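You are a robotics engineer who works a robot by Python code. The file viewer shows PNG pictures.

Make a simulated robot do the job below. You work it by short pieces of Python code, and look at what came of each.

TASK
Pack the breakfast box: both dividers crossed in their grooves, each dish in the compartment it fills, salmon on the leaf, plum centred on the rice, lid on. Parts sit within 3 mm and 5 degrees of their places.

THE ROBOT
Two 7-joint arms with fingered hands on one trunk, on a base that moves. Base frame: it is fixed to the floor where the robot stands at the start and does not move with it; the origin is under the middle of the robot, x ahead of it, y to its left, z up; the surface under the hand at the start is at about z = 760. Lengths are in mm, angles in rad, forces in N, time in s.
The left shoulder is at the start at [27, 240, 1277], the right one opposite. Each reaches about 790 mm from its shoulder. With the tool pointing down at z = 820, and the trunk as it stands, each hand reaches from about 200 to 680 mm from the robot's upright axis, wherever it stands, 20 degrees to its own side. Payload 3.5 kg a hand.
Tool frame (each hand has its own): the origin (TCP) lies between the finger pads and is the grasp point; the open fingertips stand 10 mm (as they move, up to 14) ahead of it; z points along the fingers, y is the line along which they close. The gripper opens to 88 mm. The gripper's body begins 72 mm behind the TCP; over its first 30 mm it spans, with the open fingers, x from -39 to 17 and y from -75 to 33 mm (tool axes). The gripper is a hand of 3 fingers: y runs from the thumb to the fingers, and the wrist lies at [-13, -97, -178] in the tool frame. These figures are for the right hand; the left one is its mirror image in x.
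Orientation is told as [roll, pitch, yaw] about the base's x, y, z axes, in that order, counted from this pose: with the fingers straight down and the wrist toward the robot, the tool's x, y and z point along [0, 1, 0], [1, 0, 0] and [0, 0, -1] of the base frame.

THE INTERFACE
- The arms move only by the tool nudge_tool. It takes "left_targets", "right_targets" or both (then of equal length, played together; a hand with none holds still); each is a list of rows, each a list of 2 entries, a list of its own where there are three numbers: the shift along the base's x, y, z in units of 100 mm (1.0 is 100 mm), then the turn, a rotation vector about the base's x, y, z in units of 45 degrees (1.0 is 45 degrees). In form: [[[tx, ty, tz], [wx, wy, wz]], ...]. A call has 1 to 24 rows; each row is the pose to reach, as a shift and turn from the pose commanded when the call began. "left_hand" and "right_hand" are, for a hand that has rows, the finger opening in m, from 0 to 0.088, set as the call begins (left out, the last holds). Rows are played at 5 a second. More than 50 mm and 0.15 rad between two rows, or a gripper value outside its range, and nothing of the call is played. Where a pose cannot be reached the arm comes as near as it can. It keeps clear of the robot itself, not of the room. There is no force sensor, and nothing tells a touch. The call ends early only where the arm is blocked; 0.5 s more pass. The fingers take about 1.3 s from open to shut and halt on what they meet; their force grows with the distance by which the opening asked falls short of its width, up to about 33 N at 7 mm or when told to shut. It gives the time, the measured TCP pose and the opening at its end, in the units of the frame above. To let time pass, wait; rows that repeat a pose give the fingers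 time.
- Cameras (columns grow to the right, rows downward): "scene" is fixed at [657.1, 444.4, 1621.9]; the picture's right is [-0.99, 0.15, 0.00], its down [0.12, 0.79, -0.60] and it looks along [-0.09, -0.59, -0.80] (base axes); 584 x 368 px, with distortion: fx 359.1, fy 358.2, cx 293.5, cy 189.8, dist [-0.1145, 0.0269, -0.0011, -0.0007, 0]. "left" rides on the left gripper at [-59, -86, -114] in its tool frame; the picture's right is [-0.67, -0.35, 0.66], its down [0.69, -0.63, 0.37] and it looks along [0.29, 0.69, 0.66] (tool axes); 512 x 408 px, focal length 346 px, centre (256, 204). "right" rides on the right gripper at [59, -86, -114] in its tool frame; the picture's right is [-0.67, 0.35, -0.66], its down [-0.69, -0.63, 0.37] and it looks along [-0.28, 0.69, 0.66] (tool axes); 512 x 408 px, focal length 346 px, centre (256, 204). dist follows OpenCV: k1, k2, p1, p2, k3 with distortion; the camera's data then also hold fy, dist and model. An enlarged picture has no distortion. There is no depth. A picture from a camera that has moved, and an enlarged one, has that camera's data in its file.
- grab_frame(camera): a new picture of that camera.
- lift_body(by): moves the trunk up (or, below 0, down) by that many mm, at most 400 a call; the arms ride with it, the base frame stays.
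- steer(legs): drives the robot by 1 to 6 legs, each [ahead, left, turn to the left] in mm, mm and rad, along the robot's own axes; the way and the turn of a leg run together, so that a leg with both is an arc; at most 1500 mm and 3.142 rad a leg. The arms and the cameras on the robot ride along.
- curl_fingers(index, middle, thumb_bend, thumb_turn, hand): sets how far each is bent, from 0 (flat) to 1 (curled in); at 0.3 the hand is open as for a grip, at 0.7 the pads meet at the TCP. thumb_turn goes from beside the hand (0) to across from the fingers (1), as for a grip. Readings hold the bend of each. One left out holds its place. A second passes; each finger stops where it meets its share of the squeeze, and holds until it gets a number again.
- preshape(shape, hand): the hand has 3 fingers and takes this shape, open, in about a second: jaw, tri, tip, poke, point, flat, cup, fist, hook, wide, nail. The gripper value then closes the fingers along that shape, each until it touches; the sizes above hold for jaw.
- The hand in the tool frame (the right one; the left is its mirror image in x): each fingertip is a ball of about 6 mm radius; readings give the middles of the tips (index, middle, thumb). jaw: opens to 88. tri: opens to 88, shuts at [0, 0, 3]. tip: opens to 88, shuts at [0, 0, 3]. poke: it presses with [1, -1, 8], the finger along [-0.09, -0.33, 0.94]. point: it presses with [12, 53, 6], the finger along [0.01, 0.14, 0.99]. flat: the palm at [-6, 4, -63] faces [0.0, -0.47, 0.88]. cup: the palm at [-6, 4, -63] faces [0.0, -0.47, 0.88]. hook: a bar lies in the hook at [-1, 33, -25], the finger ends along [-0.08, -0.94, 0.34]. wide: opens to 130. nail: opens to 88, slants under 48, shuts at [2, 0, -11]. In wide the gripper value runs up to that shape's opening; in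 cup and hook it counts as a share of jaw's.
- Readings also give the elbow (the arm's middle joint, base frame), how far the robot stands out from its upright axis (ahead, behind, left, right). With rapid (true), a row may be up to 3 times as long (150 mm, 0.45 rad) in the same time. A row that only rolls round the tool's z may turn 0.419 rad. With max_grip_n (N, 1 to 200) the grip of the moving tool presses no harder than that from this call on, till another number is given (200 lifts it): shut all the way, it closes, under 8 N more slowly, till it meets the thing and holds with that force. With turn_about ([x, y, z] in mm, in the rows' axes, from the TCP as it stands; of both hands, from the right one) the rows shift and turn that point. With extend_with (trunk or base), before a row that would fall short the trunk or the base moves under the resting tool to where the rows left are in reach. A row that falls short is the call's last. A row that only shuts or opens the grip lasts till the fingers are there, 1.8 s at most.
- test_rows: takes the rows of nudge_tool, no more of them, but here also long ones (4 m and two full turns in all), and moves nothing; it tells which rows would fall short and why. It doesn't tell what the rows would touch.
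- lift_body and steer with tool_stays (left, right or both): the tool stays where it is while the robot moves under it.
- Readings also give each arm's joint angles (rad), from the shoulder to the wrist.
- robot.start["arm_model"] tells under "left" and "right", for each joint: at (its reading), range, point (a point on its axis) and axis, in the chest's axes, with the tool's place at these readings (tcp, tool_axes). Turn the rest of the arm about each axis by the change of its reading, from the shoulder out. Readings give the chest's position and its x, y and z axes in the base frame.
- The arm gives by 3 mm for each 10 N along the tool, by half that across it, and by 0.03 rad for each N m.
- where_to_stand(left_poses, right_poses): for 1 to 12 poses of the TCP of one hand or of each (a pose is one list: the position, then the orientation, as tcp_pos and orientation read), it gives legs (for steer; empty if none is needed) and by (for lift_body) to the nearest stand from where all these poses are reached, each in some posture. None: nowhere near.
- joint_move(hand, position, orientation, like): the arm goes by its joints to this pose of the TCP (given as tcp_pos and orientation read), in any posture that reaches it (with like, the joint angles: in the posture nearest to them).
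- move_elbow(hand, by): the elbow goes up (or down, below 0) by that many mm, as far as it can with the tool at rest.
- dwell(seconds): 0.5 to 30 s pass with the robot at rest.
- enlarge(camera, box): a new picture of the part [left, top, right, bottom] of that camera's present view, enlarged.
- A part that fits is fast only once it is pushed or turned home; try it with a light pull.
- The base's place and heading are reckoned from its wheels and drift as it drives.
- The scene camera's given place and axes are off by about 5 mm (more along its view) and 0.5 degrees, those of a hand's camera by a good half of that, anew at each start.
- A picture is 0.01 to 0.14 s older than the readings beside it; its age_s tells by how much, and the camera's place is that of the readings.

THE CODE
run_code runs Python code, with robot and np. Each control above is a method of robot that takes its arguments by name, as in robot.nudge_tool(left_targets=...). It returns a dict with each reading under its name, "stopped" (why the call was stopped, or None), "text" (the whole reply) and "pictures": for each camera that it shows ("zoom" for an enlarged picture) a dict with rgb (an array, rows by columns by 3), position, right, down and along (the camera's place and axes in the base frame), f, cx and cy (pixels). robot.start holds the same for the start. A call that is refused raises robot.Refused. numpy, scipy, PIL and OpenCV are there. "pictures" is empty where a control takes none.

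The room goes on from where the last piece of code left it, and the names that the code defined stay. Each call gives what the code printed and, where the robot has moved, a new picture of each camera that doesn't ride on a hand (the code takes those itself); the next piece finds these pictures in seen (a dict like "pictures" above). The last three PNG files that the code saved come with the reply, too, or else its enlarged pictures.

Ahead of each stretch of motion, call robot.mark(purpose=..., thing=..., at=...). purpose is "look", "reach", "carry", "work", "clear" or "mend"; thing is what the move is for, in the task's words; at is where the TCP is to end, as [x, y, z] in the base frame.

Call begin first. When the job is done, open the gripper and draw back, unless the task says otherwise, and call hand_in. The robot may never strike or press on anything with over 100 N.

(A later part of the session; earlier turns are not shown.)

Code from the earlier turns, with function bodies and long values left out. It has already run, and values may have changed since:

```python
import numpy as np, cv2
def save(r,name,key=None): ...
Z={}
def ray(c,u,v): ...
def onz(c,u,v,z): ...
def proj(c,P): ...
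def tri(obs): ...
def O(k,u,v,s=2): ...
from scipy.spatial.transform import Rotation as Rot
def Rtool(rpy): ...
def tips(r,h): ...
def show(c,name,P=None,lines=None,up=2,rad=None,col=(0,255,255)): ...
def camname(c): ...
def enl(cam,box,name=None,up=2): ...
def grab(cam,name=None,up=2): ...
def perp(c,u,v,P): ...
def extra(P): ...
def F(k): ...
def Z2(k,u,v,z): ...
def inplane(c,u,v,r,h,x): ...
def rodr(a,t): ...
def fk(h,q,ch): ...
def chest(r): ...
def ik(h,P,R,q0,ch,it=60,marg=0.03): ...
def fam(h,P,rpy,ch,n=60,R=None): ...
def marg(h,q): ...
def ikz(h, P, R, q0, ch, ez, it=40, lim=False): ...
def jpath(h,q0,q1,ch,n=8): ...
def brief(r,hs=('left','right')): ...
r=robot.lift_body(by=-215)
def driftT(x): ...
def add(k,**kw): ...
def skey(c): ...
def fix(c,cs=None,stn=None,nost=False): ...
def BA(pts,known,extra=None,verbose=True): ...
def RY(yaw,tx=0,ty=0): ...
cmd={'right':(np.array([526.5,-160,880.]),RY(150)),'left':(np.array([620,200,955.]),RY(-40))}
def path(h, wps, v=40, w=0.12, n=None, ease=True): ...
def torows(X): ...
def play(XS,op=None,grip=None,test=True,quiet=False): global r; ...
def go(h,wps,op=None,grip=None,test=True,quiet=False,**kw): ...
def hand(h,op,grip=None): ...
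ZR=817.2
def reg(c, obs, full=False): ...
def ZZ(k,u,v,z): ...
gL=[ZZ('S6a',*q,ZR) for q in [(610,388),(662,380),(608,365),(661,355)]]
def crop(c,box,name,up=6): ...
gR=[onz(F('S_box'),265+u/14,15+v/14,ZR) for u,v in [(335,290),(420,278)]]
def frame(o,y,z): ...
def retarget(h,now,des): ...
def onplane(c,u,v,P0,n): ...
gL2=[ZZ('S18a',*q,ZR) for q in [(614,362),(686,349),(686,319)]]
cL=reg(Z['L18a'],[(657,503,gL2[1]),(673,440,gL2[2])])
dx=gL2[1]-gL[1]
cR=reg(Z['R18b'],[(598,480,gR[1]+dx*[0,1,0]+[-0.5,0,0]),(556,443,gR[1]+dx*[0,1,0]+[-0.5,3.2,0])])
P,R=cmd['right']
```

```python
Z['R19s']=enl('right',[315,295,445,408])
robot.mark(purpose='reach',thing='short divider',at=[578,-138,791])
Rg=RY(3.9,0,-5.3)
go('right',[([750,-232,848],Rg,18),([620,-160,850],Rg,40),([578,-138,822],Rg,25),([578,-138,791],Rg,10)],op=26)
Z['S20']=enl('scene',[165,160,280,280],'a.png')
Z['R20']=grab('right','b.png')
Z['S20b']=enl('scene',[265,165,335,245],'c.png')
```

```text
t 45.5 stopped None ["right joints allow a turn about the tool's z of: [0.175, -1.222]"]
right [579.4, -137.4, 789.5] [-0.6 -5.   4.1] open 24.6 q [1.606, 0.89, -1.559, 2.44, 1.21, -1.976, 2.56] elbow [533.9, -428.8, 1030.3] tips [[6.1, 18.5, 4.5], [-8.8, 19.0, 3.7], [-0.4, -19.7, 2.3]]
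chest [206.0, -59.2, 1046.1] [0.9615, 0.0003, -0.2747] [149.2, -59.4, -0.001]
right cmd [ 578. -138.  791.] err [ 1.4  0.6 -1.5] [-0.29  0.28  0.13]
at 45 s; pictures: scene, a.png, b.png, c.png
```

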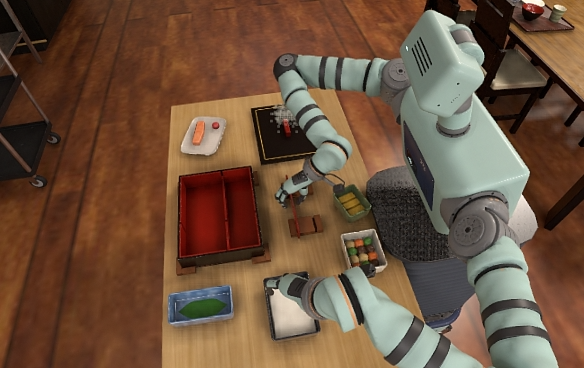

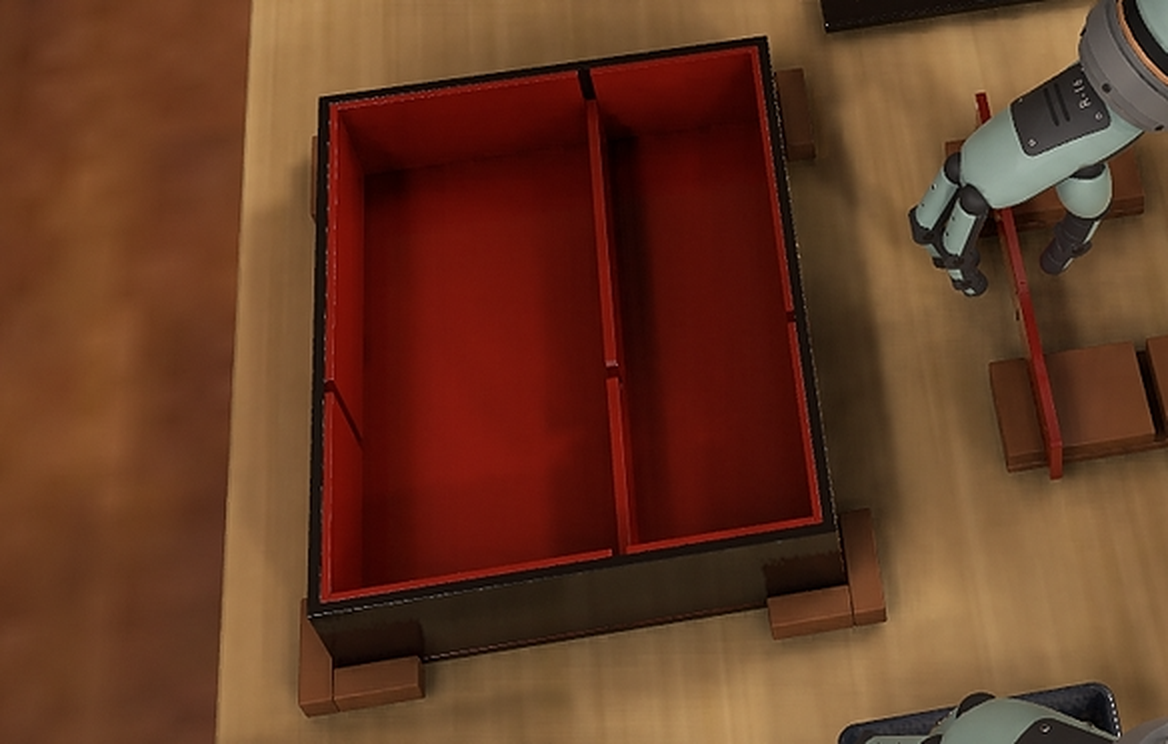

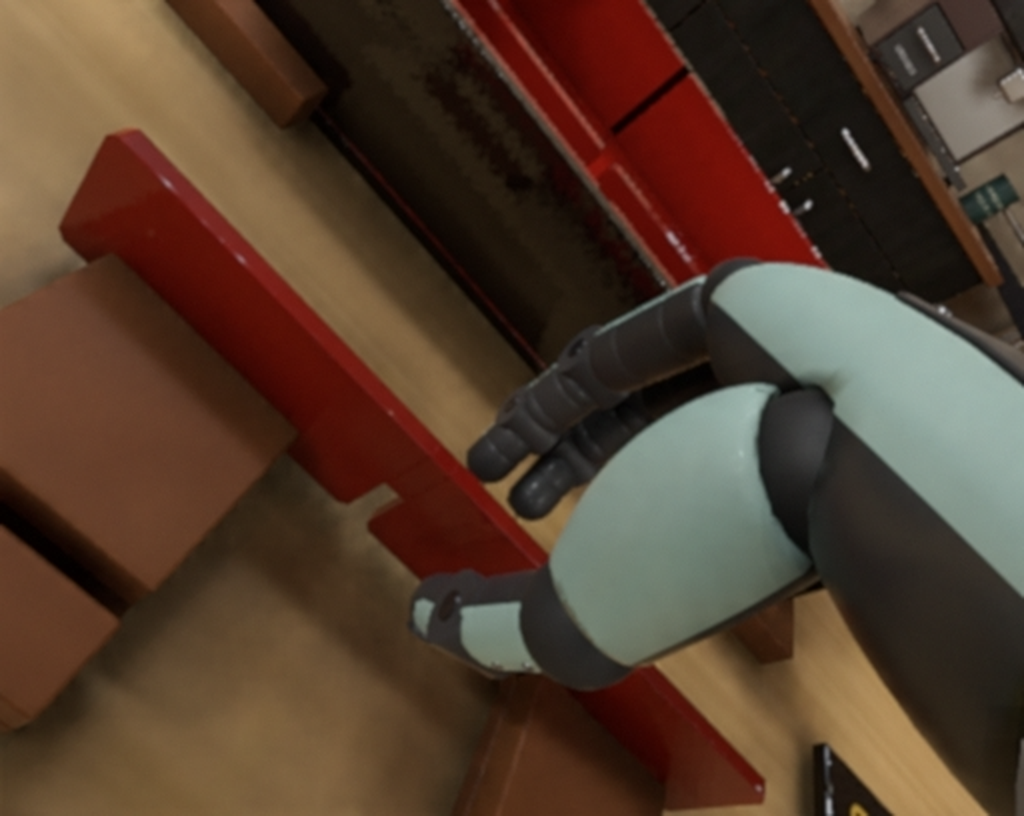

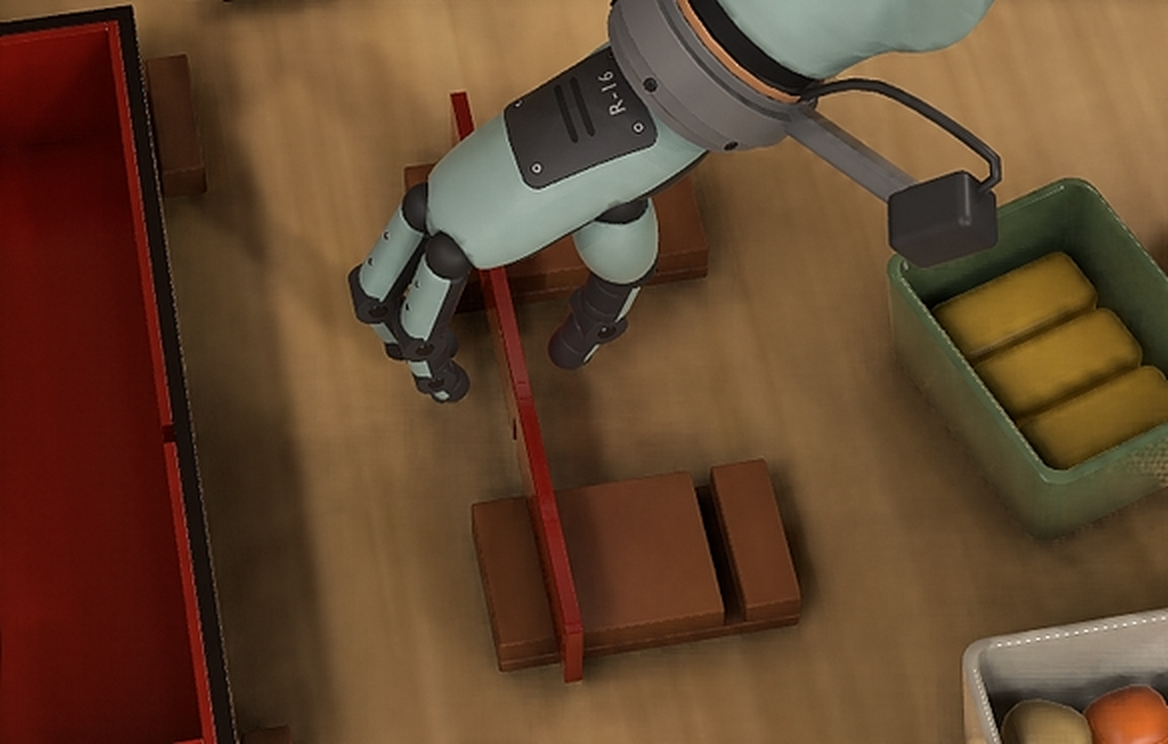

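```python
Z['S20f']=enl('scene',[165,208,205,240],'a.png')
Z['S20n']=enl('scene',[215,198,270,230],'b.png')
Z['L20']=enl('left',[230,0,400,130],'c.png')
```

```text
at 45 s; pictures: a.png, b.png, c.png
```

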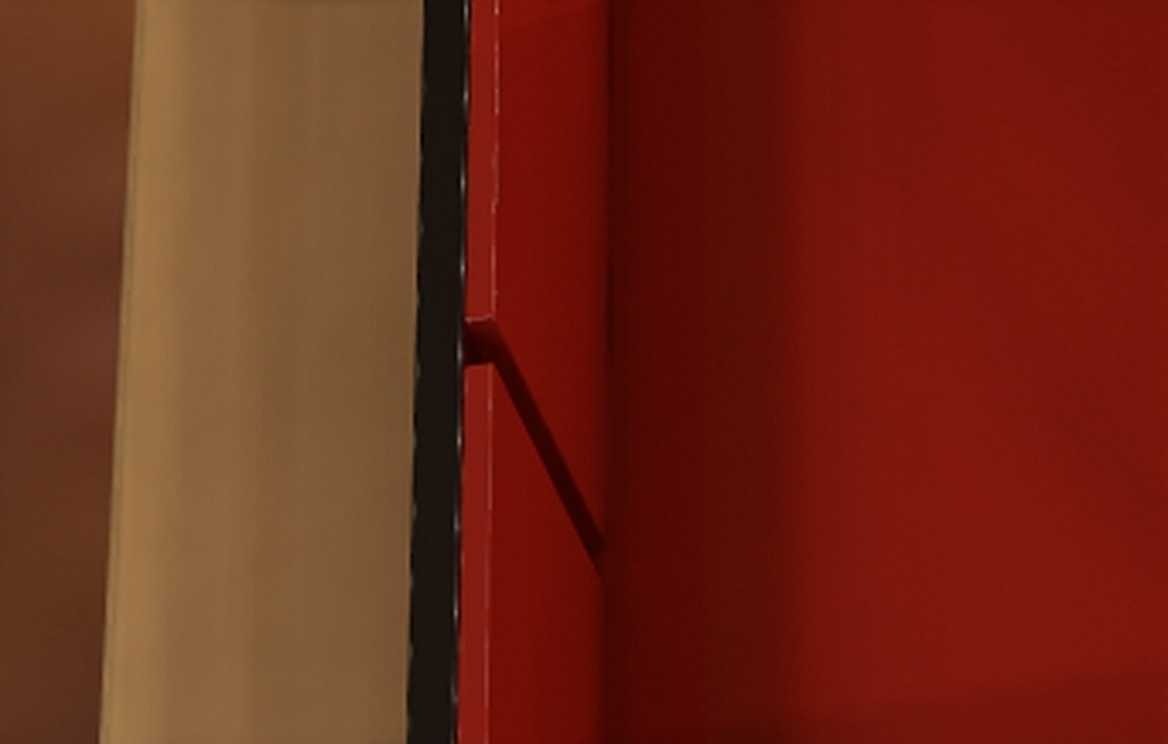

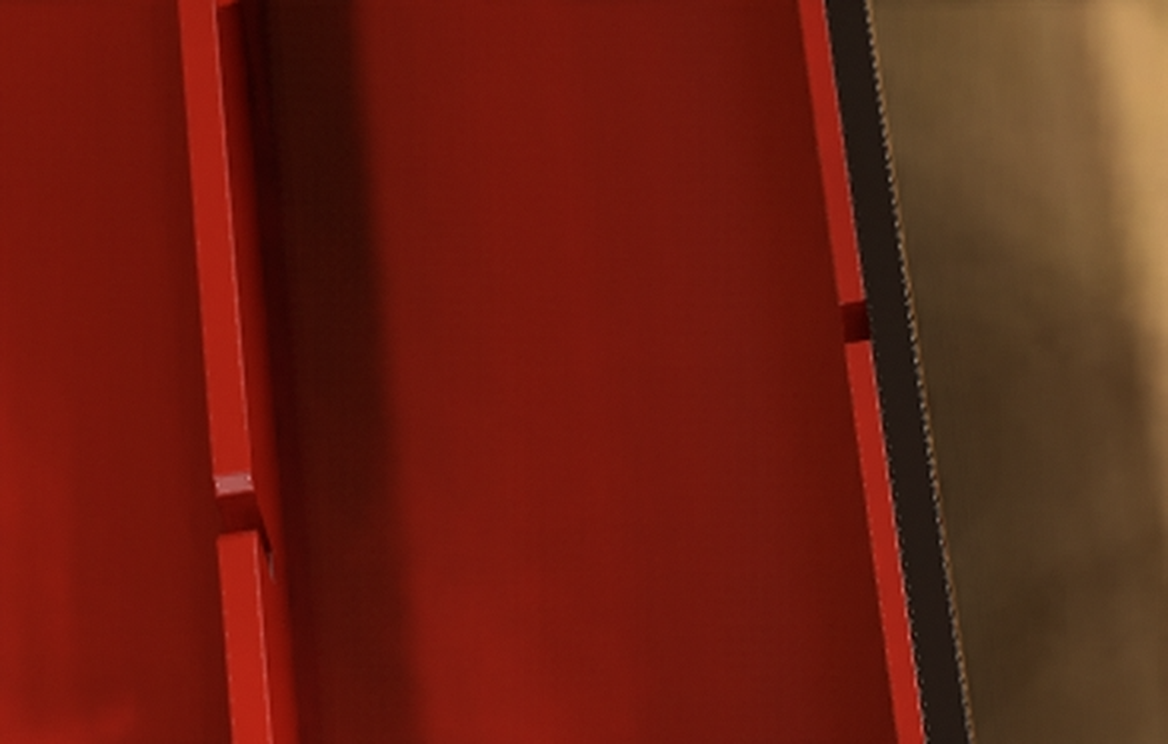

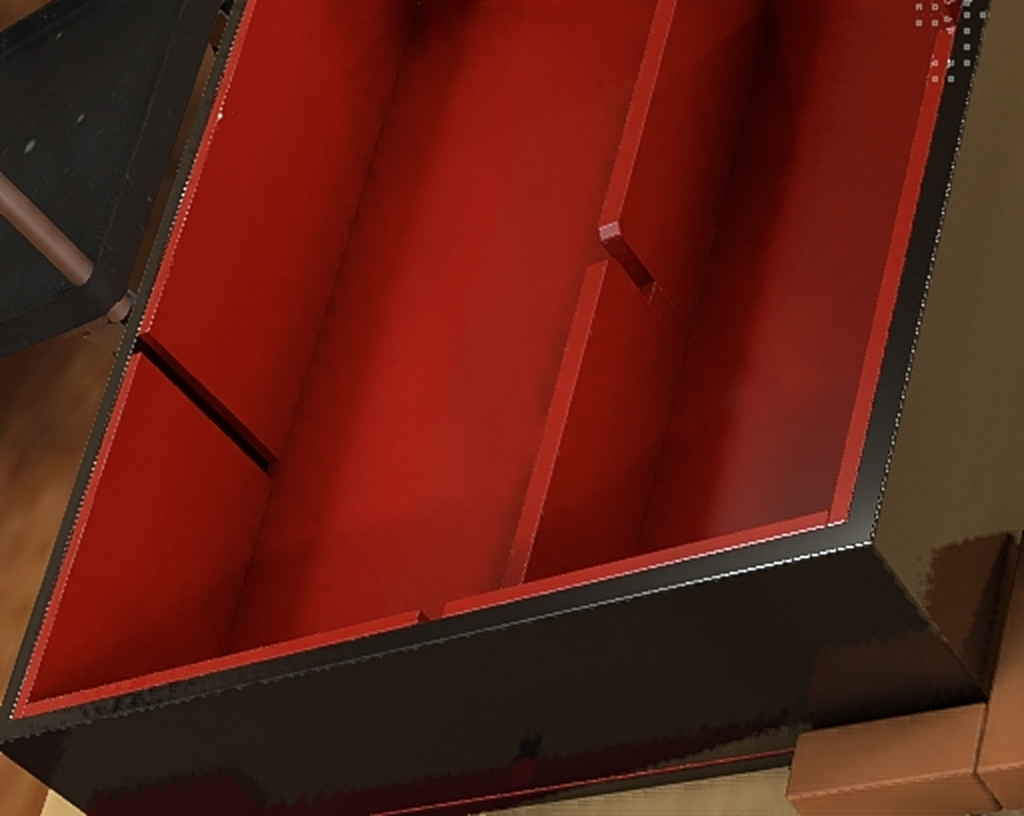

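```python
gF=[ZZ('S20f',*q,ZR) for q in [(466,321),(495,317),(464,366),(492,361)]]
gN=[ZZ('S20n',*q,ZR) for q in [(866,300),(839,305),(872,340),(845,345)]]
print(np.round(gF,1),np.round(gN,1))
BC={k:ZZ('S20',*q,ZR) for k,q in dict(red_NL=(823,521),red_FL=(320,601),red_NR=(757,46),red_FR=(330,103),out_NL=(835,531),out_FL=(308,616),out_NR=(767,37),out_FR=(319,97)).items()}
print({k:v.round(1) for k,v in BC.items()})
cL=reg(Z['L20'],[(140,334,gF[0]),(150,331,gF[1]),(134,354,gF[2]),(143,351,gF[3]),(847,521,BC['red_NL']),(12,718,BC['red_FL'])])
for a,b in zip([(215,477),(250,472),(218,535),(256,530)],[(601,227),(620,221),(587,266),(607,260)]):
    print(tri([(F('S20n'),a[0]/2,a[1]/2),(cL,b[0]/2,b[1]/2)]))
print('floor',tri([(F('S20f'),601/2,569/2),(cL,272/2,476/2)]))
GF=(gF[0]+gF[2])/2;GN=(gN[0]+gN[2])/2;print(GF,GN,np.linalg.norm(GF-GN),np.degrees(np.arctan2(*(GF-GN)[1::-1])))
hand('right',0)
Z['R21']=grab('right')
robot.mark(purpose='carry',thing='short divider',at=[785,-104,793])
Rq=Rot.from_euler('z',90,degrees=True).as_matrix()
def rz(a,R): return Rot.from_euler('z',a,degrees=True).as_matrix()@R
C=(GF+GN)/2
go('right',[([578.3,-138,812],Rg,8),([590,-136,855],rz(8,Rg),18),([690,-118,872],rz(50,Rg),30),([C[0]+1,C[1],868],rz(87,Rg),25),([C[0]+3,C[1],851],rz(90,Rg),8)])
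Z['S22']=enl('scene',[170,190,270,245],'a.png')
Z['R22']=grab('right','b.png')
Z['L22']=enl('left',[230,0,400,130],'c.png')
```

```text
[[ 884.3 -104.4  817.2]
 [ 881.  -104.4  817.2]
 [ 884.3  -98.3  817.2]
 [ 881.1  -98.4  817.2]] [[ 681.2 -108.7  817.2]
 [ 684.6 -108.5  817.2]
 [ 681.  -102.5  817.2]
 [ 684.4 -102.3  817.2]]
{'red_NL': array([678.5,  -2.9, 817.2]), 'red_FL': array([882.5,   1.3, 817.2]), 'red_NR': array([ 684.6, -264.8,  817.2]), 'red_FR': array([ 887.8, -261.4,  817.2]), 'out_NL': array([674.1,   2.4, 817.2]), 'out_FL': array([887. ,   7.3, 817.2]), 'out_NR': array([ 679.3, -269.8,  817.2]), 'out_FR': array([ 893.2, -266. ,  817.2])}
reg [-0.6 -0.3 -0.4  1.8  0.6  3.9] [0.15, 0.1, 0.38, 0.17, 0.22, 0.29]
(array([ 766.5, -108.2,  797.8]), [0.3, 0.3])
(array([ 762.1, -108.3,  797.5]), [0.2, 0.2])
(array([766.6, -98.4, 798.4]), [0.2, 0.2])
(array([761.8, -98.5, 798.3]), [0.2, 0.2])
floor (array([881.1, -99.2, 767.5]), [0.5, 0.5])
[ 884.30605837 -101.33341381  817.2       ] [ 681.070436   -105.63662566  817.2       ] 203.28117432088933 1.2129716215132718
t 47.0 stopped None ["right joints allow a turn about the tool's z of: [0.175, -1.222]"]
right [579.6, -137.8, 789.1] [-0.6 -5.   4. ] open 0.0 q [1.604, 0.89, -1.559, 2.44, 1.208, -1.976, 2.56] elbow [533.9, -428.8, 1030.3] tips [[6.1, 2.5, 4.6], [-10.6, 4.8, 2.6], [-0.2, -7.4, 2.2]]
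chest [206.1, -59.3, 1046.1] [0.9615, 0.0003, -0.2748] [149.3, -59.4, -0.001]
right cmd [ 578. -138.  791.] err [ 1.6  0.2 -1.9] [-0.29  0.28  0.01]
t 51.3 stopped None ["right joints allow a turn about the tool's z of: [3.142, -0.349]"]
right [787.6, -102.7, 849.7] [-0.3 -5.3 94. ] open 0.0 q [1.593, 0.656, -1.059, 0.997, 2.433, -1.452, -0.679] elbow [556.6, -364.7, 1011.5] tips [[3.1, -18.6, -9.1], [-8.3, 1.1, 2.1], [-12.4, 16.5, -9.7]]
chest [207.8, -58.7, 1045.7] [0.9615, 0.0003, -0.2748] [149.2, -59.4, -0.001]
right cmd [ 785.7 -103.5  851. ] err [ 1.9  0.8 -1.3] [-0.02  0.02  0.11]
at 51 s; pictures: scene, a.png, b.png, c.png
```

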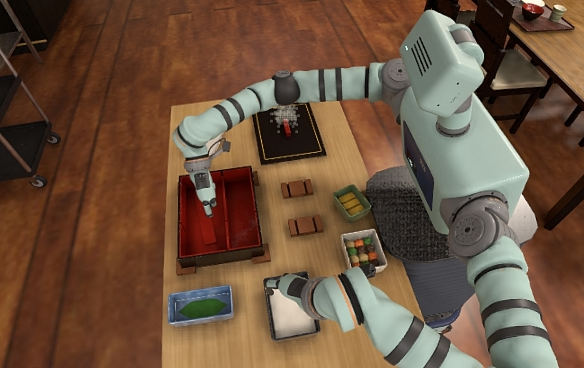

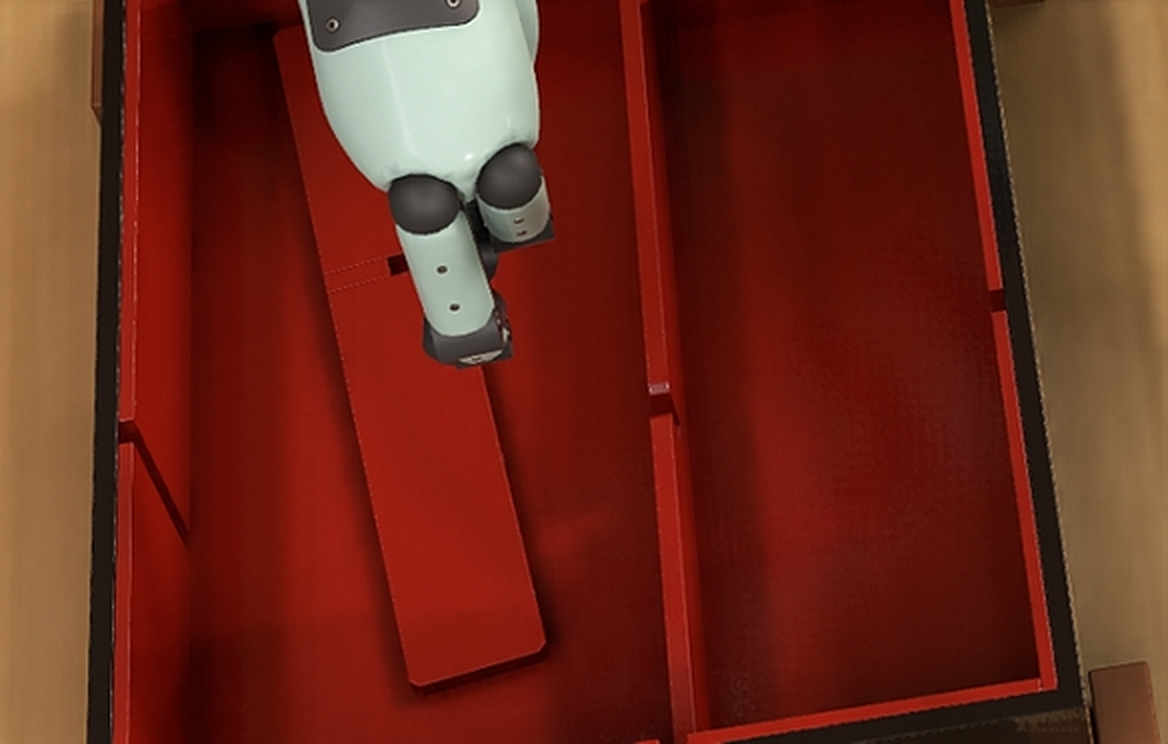

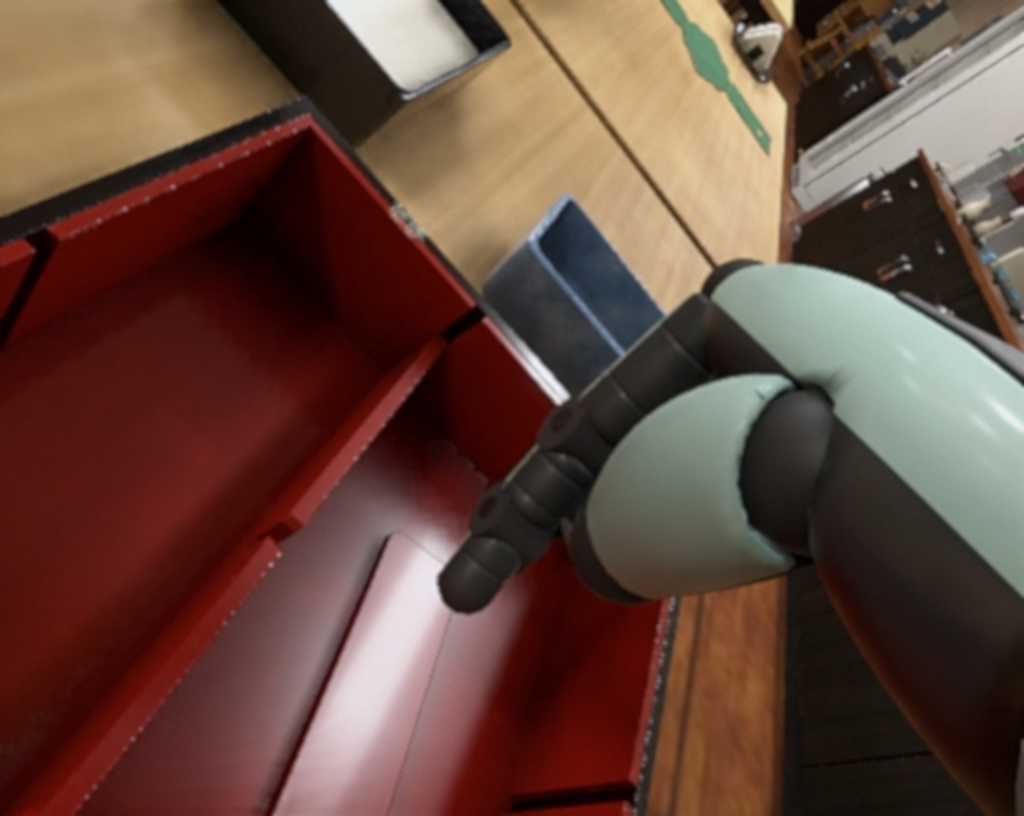

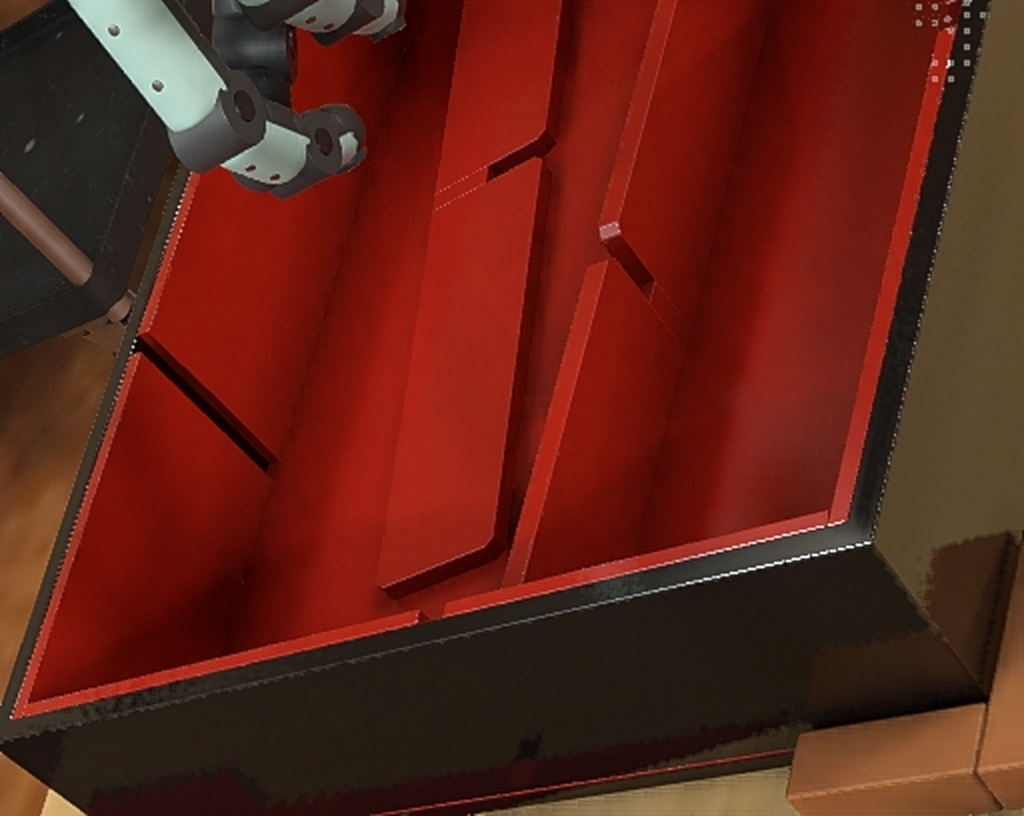

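```python
r22=r
ZF=766.5
print([ZZ('S22',*q,ZF+4.5).round(1) for q in [(276,35),(411,683),(545,643),(327,274),(331,291),(389,259)]])
def sim(h,poses,q=None,n=6):
    q=np.array(r[h+'_joint angles'] if q is None else q);ch=chest(r);P0,R0=cmd[h]
    for P,R in poses:
        rv=Rot.from_matrix(R@R0.T).as_rotvec();mz=1e9
        for s in np.linspace(0,1,n+1)[1:]:
            q,e=ik(h,P0+(np.array(P)-P0)*s,Rot.from_rotvec(rv*s).as_matrix()@R0,q,ch);mz=min(mz,fk(h,q,ch)[2][3][2])
        print(h,np.round(P),'q',q.round(2),'e',round(e,3),'elbow',fk(h,q,ch)[2][3].round(),'minz',round(mz),'marg',round(marg(h,q),2));P0,R0=np.array(P,float),R
sim('left',[([826,-115,860],RY(-8)),([826,-115,770],RY(-8)),([826,-115,860],RY(-8)),([655,-50,905],RY(-90,-45))])
sim('right',[([605,-260,945],RY(90,25)),([605,-110,965],RY(90,45)),([605,-57,912],RY(90,45)),([738,-104,851],RY(91))])
print(RY(-90,-45).round(2),RY(90,45).round(2))
```

```text
[array([ 861.5, -248.6,  771. ]), array([827.9, -52.7, 771. ]), array([797. , -58.3, 771. ]), array([ 847.9, -171.1,  771. ]), array([ 846.9, -165.8,  771. ]), array([ 832.7, -173.2,  771. ])]
left [ 826 -115  860] q [ 1.69  0.33 -1.05  1.08  1.26 -1.55  1.41] e 0.0 elbow [ 568.  145. 1009.] minz 1006 marg 0.73
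left [ 826 -115  770] q [ 1.56  0.27 -1.13  1.    1.09 -1.35  1.38] e 0.0 elbow [558. 139. 966.] minz 966 marg 0.67
left [ 826 -115  860] q [ 1.68  0.33 -1.04  1.08  1.26 -1.55  1.41] e 0.001 elbow [ 568.  145. 1009.] minz 973 marg 0.73
left [655 -50 905] q [ 1.02  0.84 -0.64  1.79  2.43 -0.89 -0.8 ] e 0.0 elbow [474. 348. 903.] minz 903 marg 0.43
right [ 605 -260  945] q [ 0.87  1.47 -0.43  1.94  2.83 -1.26 -0.74] e 0.0 elbow [ 377. -576. 1028.] minz 1011 marg 0.03
right [ 605 -110  965] q [ 0.99  1.1  -0.55  2.05  2.55 -0.82 -0.73] e 0.0 elbow [ 444. -522.  951.] minz 951 marg 0.31
right [605 -57 912] q [ 1.01  0.94 -0.71  2.01  2.34 -0.69 -0.76] e 0.0 elbow [ 463. -488.  919.] minz 919 marg 0.5
right [ 738 -104  851] q [ 1.6   0.81 -1.16  1.37  2.3  -1.3  -0.44] e 0.0 elbow [ 550. -404. 1027.] minz 945 marg 0.56
[[ 1.    0.    0.  ]
 [ 0.   -0.71 -0.71]
 [-0.    0.71 -0.71]] [[-1.    0.    0.  ]
 [ 0.    0.71  0.71]
 [ 0.    0.71 -0.71]]
at 51 s; pictures: none, as the robot has not moved
```

```python
sim('right',[([740,-160,900],RY(90,15)),([605,-260,945],RY(90,45))])
sim('left',[([828,-148,860],RY(9.7)),([828,-148,765],RY(9.7))])
print(robot.test_rows(left_targets=torows(path('left',[([828,-148,860],RY(9.7)),([828,-148,760],RY(9.7))])))['text'])
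robot.mark(purpose='mend',thing='short divider',at=[605,-260,945])
go('right',[([750,-150,895],RY(91,12)),([605,-260,945],RY(90,45))],op=30)
r=robot.preshape(shape='nail',hand='left');brief(r,['left'])
```

```text
right [ 740 -160  900] q [ 1.44  0.98 -0.93  1.41  2.53 -1.33 -0.62] e 0.0 elbow [ 518. -462. 1015.] minz 1012 marg 0.34
right [ 605 -260  945] q [ 0.56  1.07 -0.01  1.87  2.83 -1.44 -0.68] e 0.001 elbow [ 364. -548.  906.] minz 906 marg 0.03
left [ 828 -148  860] q [ 1.81  0.12 -1.13  0.78  1.28 -1.65  1.72] e 0.001 elbow [ 554.   75. 1030.] minz 1023 marg 0.52
left [ 828 -148  765] q [ 1.69  0.03 -1.23  0.64  1.14 -1.42  1.68] e 0.0 elbow [541.  60. 985.] minz 985 marg 0.43
left hand would fall short: row 13, 14, 15, 16, 17, 18, 19 (row 13: the arm would meet the other arm; short by 8.0 mm and 0.017 rad; the last pose is in reach with the trunk moved by -100.0 mm; with extend_with the robot looks for a place from which the rows are in reach)
left fingertips at the last pose, as now bent (base frame): [[877.0, -145.0, 758.0], [876.0, -131.0, 757.0], [779.0, -156.0, 759.0]]
t 53.3 stopped None ["right joints allow a turn about the tool's z of: [1.92, -0.175]"]
right [607.2, -261.9, 944.6] [  0. -45.  90.] open 29.3 q [0.576, 1.103, -0.037, 1.862, 2.854, -1.417, -0.71] elbow [362.1, -553.3, 913.0] tips [[5.9, 21.2, 2.9], [-8.5, 20.9, 2.8], [0.8, -21.5, 2.6]]
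chest [206.3, -58.4, 1046.6] [0.9616, 0.0003, -0.2745] [149.3, -59.4, -0.001]
right cmd [ 605. -260.  945.] err [ 2.2 -1.9 -0.4] [0.03 0.   0.01]
t 54.2 stopped None []
left [620.7, 200.2, 955.3] [  0.1   0.  -40.1] open 86.0 q [0.995, 1.724, -0.443, 2.19, 2.086, -1.197, 0.485] elbow [340.8, 462.0, 1100.6] tips [[-0.2, 47.5, 2.2], [6.8, -3.1, -36.4], [-0.1, -49.9, 1.3]]
chest [205.8, -58.7, 1046.7] [0.9617, 0.0005, -0.274] [149.2, -59.4, -0.001]
at 54 s; pictures: scene
```

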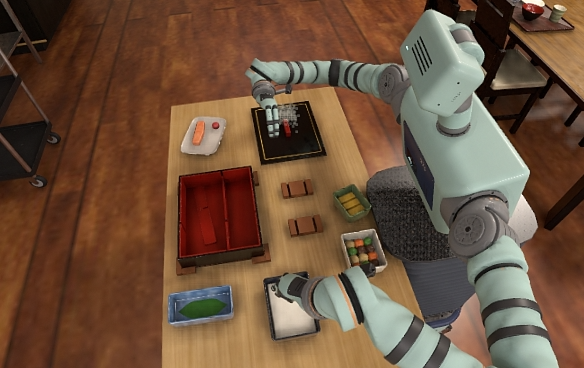

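```python
Z['S23']=enl('scene',[180,178,240,250],'a.png')
robot.mark(purpose='mend',thing='short divider',at=[828,-148,772])
go('left',[([740,10,900],RY(-10),40),([822,-135,850],RY(9),30),([828,-148,800],RY(9.7),15)],op=42)
Z['L24']=grab('left','b.png')
Z['S24']=enl('scene',[180,178,240,250]);show(F('S24'),'c.png',tips(r,'left'),rad=6)
```

```text
t 58.7 stopped None ["left joints allow a turn about the tool's z of: [1.396, -0.175]"]
left [828.3, -146.5, 801.2] [0.3 0.1 9.7] open 41.3 q [1.724, 0.087, -1.173, 0.744, 1.18, -1.539, 1.712] elbow [546.4, 73.3, 1002.1] tips [[0.0, 26.9, -10.6], [8.2, -3.0, -39.4], [0.1, -28.2, -11.1]]
chest [207.0, -61.7, 1046.3] [0.9615, 0.0009, -0.275] [149.2, -59.4, -0.001]
left cmd [ 828. -148.  800.] err [0.3 1.5 1.2] [0.33 0.11 0.04]
at 59 s; pictures: scene, a.png, b.png, c.png
```

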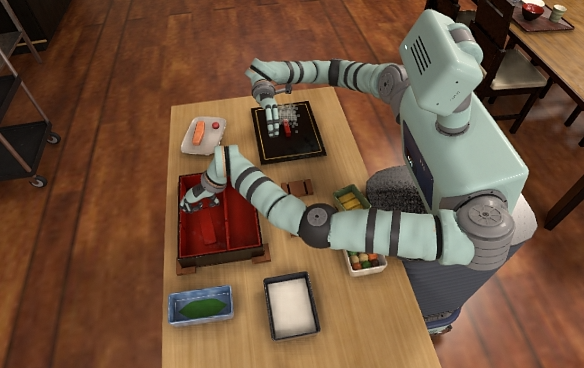

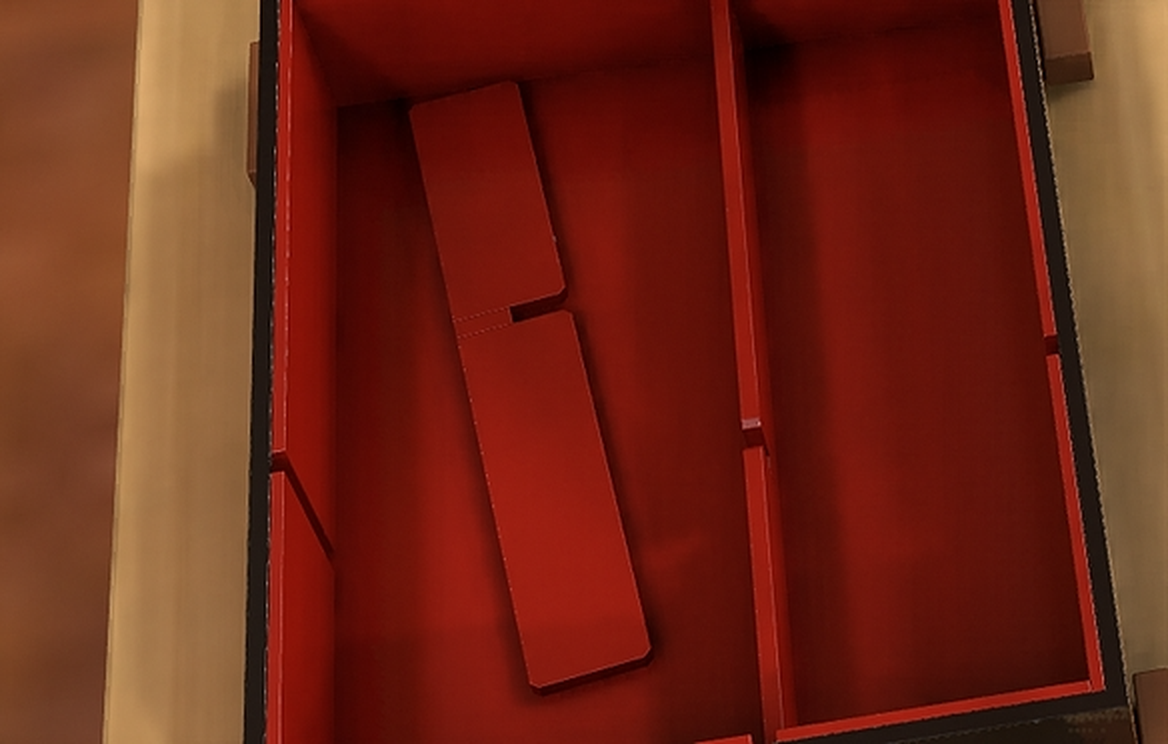

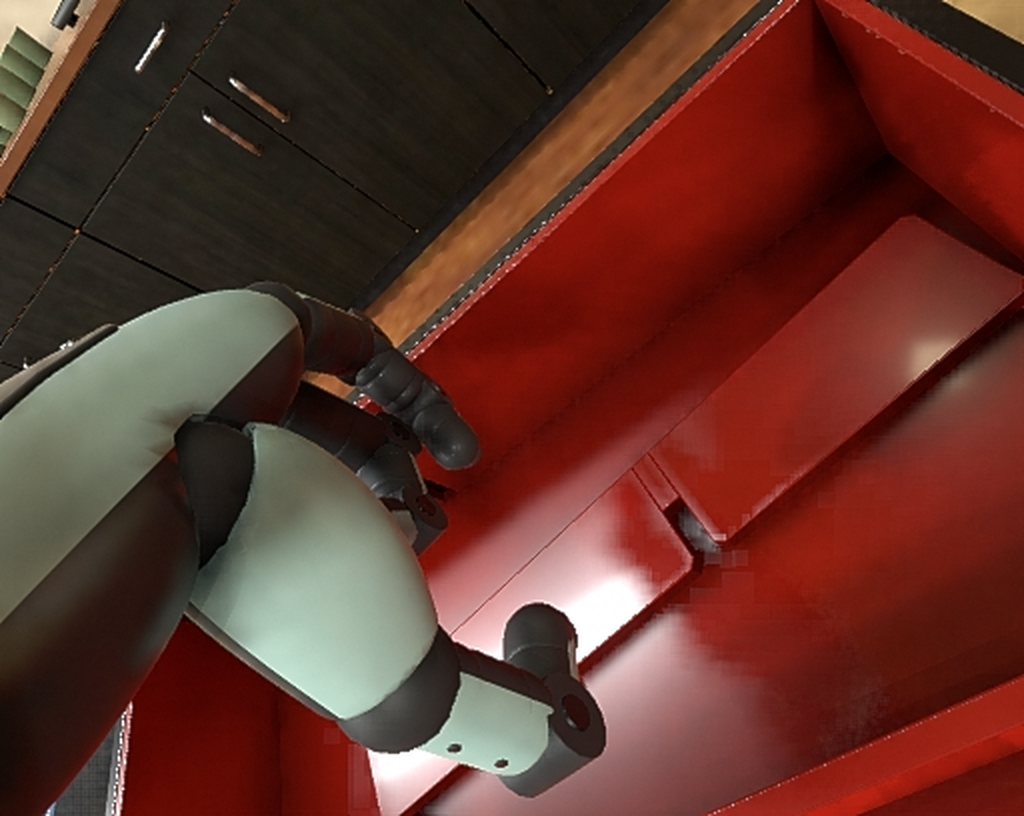

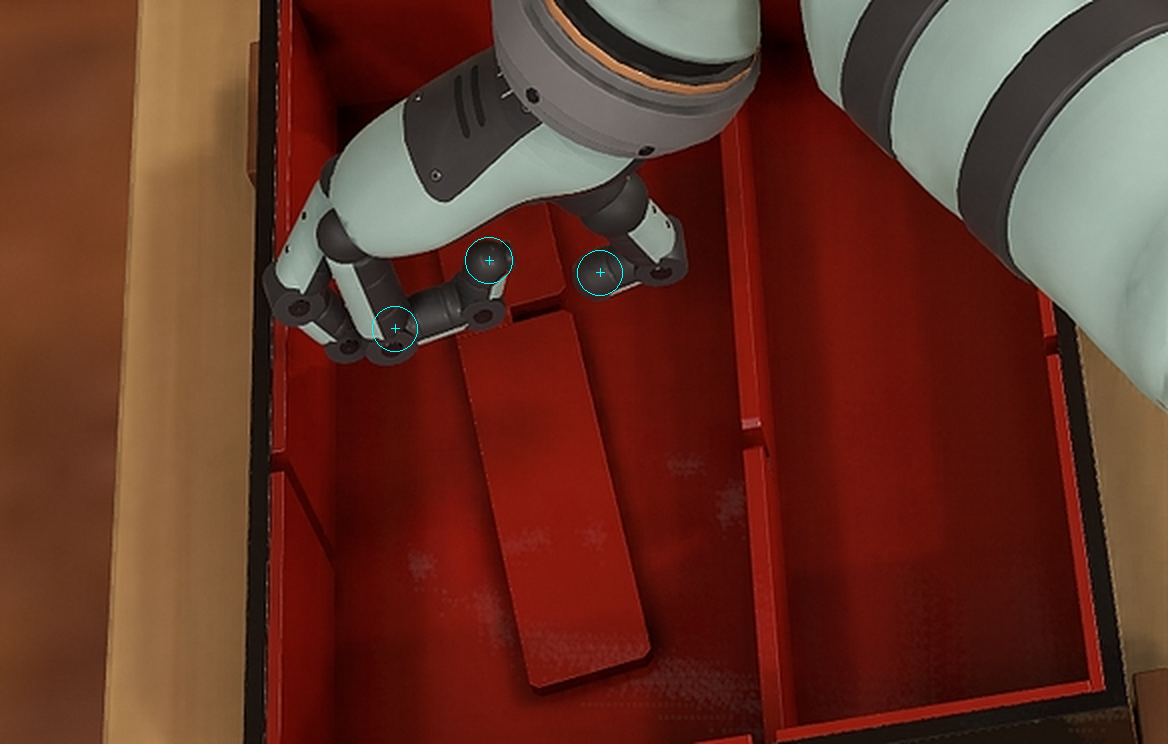

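```python
r24=r
pl=[ZZ('S23',*q,770.8) for q in [(408,104),(518,80),(531,690),(652,655)]];print(np.round(pl,1),np.mean(pl,0))
for x in [-8,-3,2]:
    print(x,[inplane(Z['S24'],*q,r,'left',x) for q in [(297,305),(347,347),(264,285),(660,270),(687,262)]])
Z['L24b']=enl('left',[130,130,260,250]);show(F('L24b'),'a.png',tips(r,'left'),rad=6)
Z['R24']=grab('right','b.png')
```

```text
[[ 862.5 -250.9  770.8]
 [ 830.6 -254.8  770.8]
 [ 827.9  -51.   770.8]
 [ 796.4  -56.5  770.8]] [ 829.34886231 -153.2803168   770.8       ]
-8 [array([ -8. ,  49. , -21.2]), array([-8. , 41.7,  2.2]), array([ -8. ,  54.5, -33.1]), array([ -8. , -43. ,   5.3]), array([ -8. , -50.6,   5. ])]
-3 [array([ -3. ,  48. , -27.7]), array([-3. , 40.7, -4.4]), array([ -3. ,  53.5, -39.4]), array([ -3. , -43.3,  -1.3]), array([ -3. , -50.8,  -1.6])]
2 [array([  2. ,  47.1, -34.1]), array([  2. ,  39.8, -11.1]), array([  2. ,  52.5, -45.8]), array([  2. , -43.5,  -8. ]), array([  2. , -50.9,  -8.3])]
at 59 s; pictures: a.png, b.png
```

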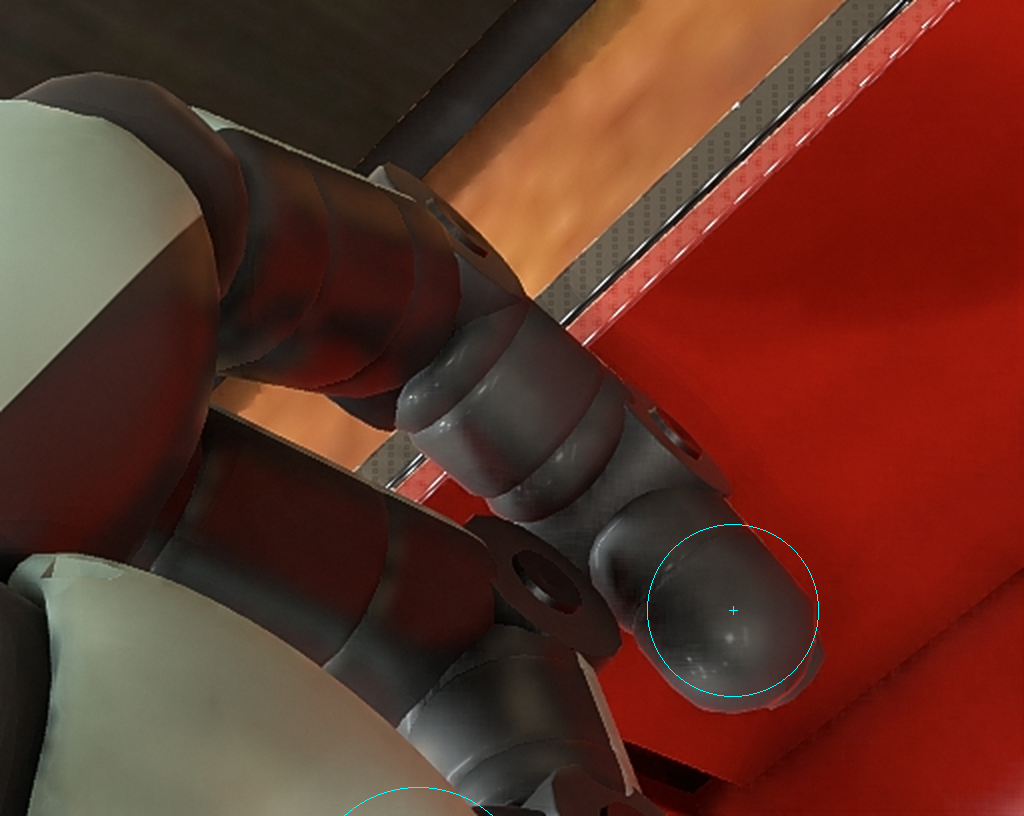

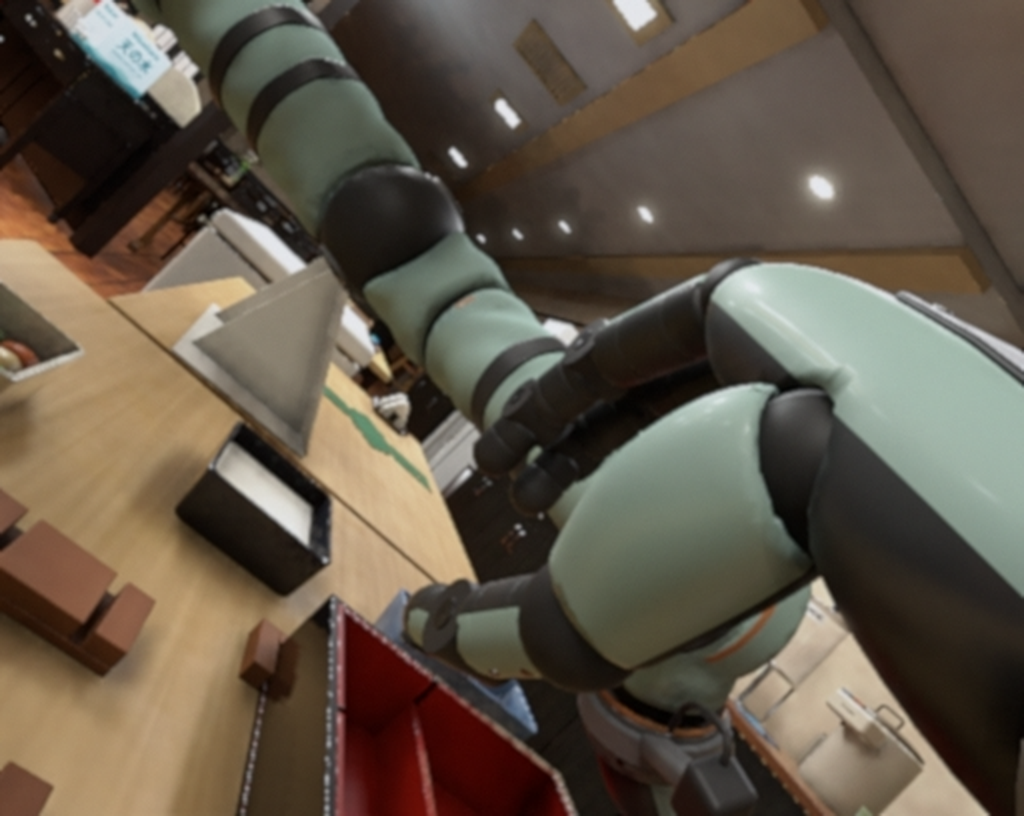

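```python
go('left',[([826.3,-149.5,775],RY(9.7),9),([826.3,-149.5,760.3],RY(9.7),5)])
Z['S25']=enl('scene',[180,178,240,250]);show(F('S25'),'a.png',tips(r,'left'),rad=6)
Z['L25']=grab('left','b.png')
```

```text
t 60.2 stopped None ["left joints allow a turn about the tool's z of: [1.222, -0.175]"]
left [826.7, -148.4, 761.0] [ 0.3 -0.1  9.7] open 41.3 q [1.677, 0.037, -1.203, 0.663, 1.114, -1.442, 1.686] elbow [537.6, 60.1, 984.1] tips [[-0.7, 27.2, -10.7], [8.2, -3.0, -39.4], [0.1, -28.2, -11.1]]
chest [206.9, -61.9, 1046.4] [0.9615, 0.001, -0.2748] [149.3, -59.4, -0.001]
left cmd [ 826.3 -149.5  760.3] err [0.4 1.1 0.7] [0.35 0.   0.04]
at 60 s; pictures: scene, a.png, b.png
```

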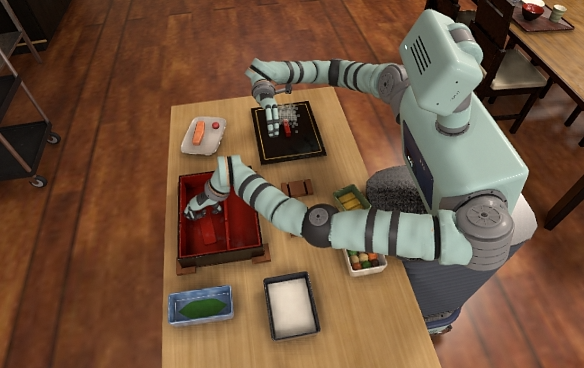

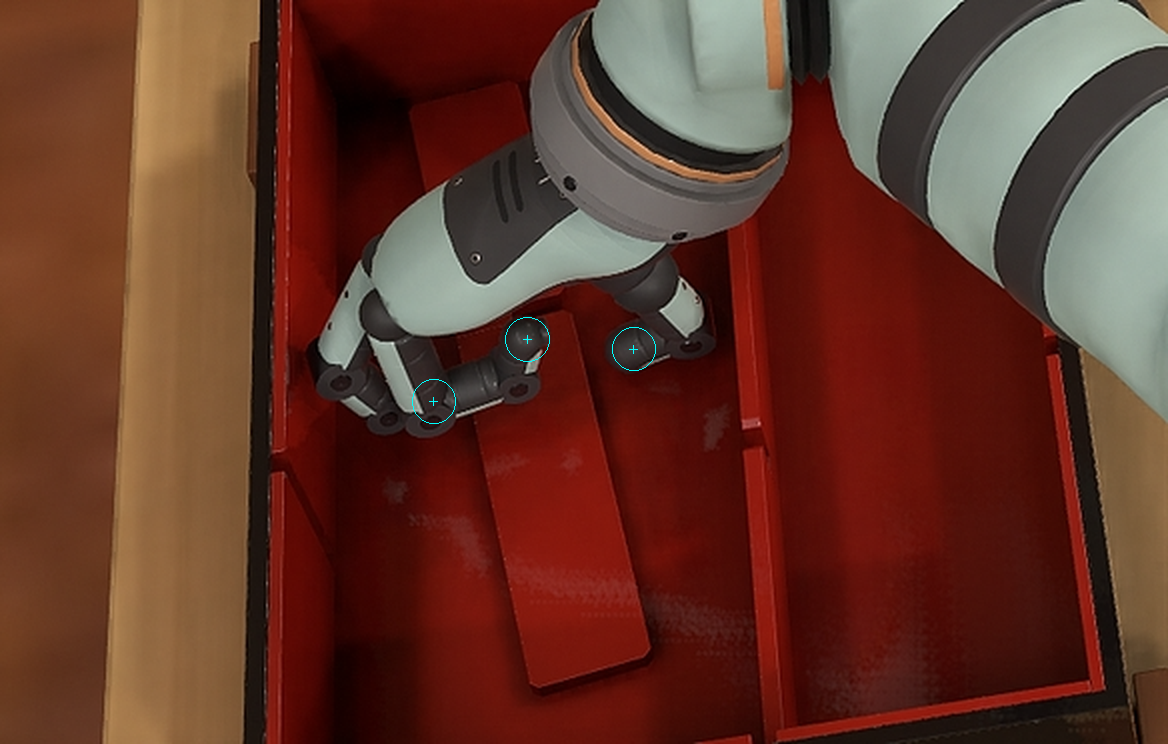

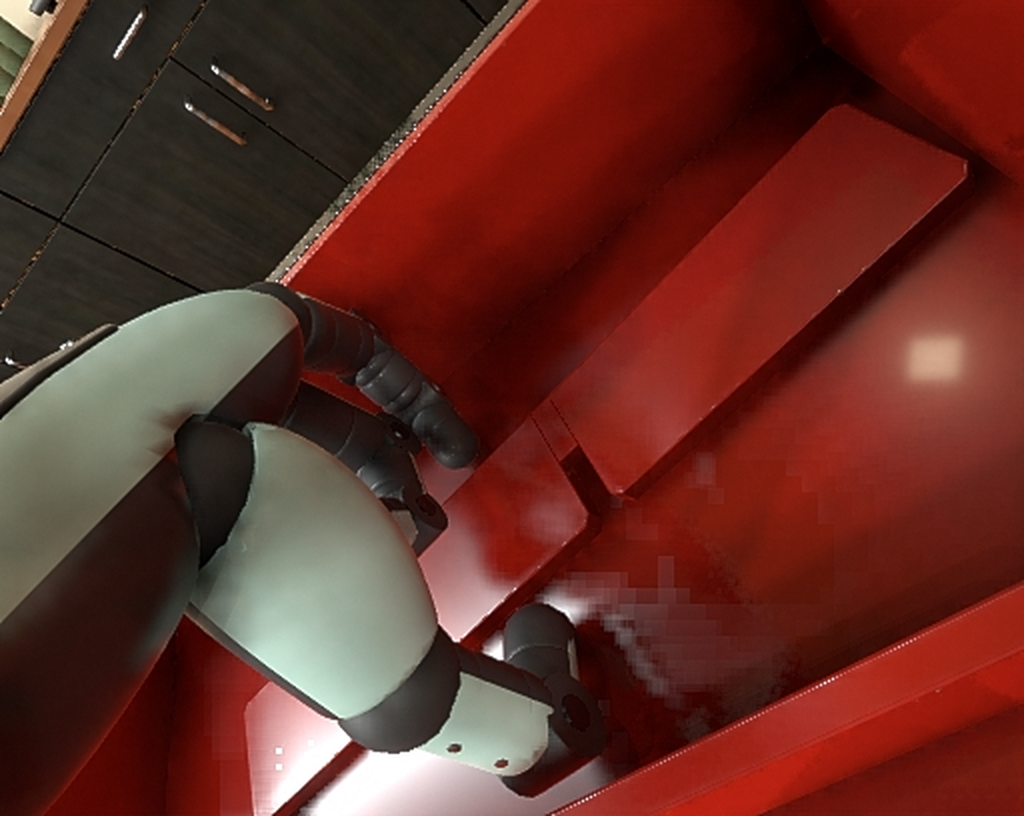

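```python
S=[ZZ('S23',*q,770.8) for q in [(409,109),(413,103),(514,81),(519,85),(453,320),(457,338),(509,307),(513,323),(564,289),(571,314)]]
U=[(832,108),(848,103),(963,156),(967,178),(550,399),(533,417),(579,448),(560,466),(623,492),(587,523)]
cL=reg(Z['L25'],[(u,v,P) for (u,v),P in zip(U,S)])
for (u,v),P in zip(U,S): print((onz(F('L25'),u/2,v/2,770.8)-P).round(1))
```

```text
reg [  1.1  -1.5  -0.6   4.   -2.8 -11.5] [0.34, 0.64, 1.7, 0.47, 0.86, 0.23, 0.76, 0.55, 0.98, 0.83]
[0.5 1.8 0. ]
[-0.1  1.5  0. ]
[2.8 0.3 0. ]
[0.2 0.6 0. ]
[-0.8  2.6  0. ]
[-0.8  1.9 -0. ]
[-1.1  2.1  0. ]
[-0.9  2.1  0. ]
[-0.4  0.4  0. ]
[0.1 1.1 0. ]
at 60 s; pictures: none, as the robot has not moved
```

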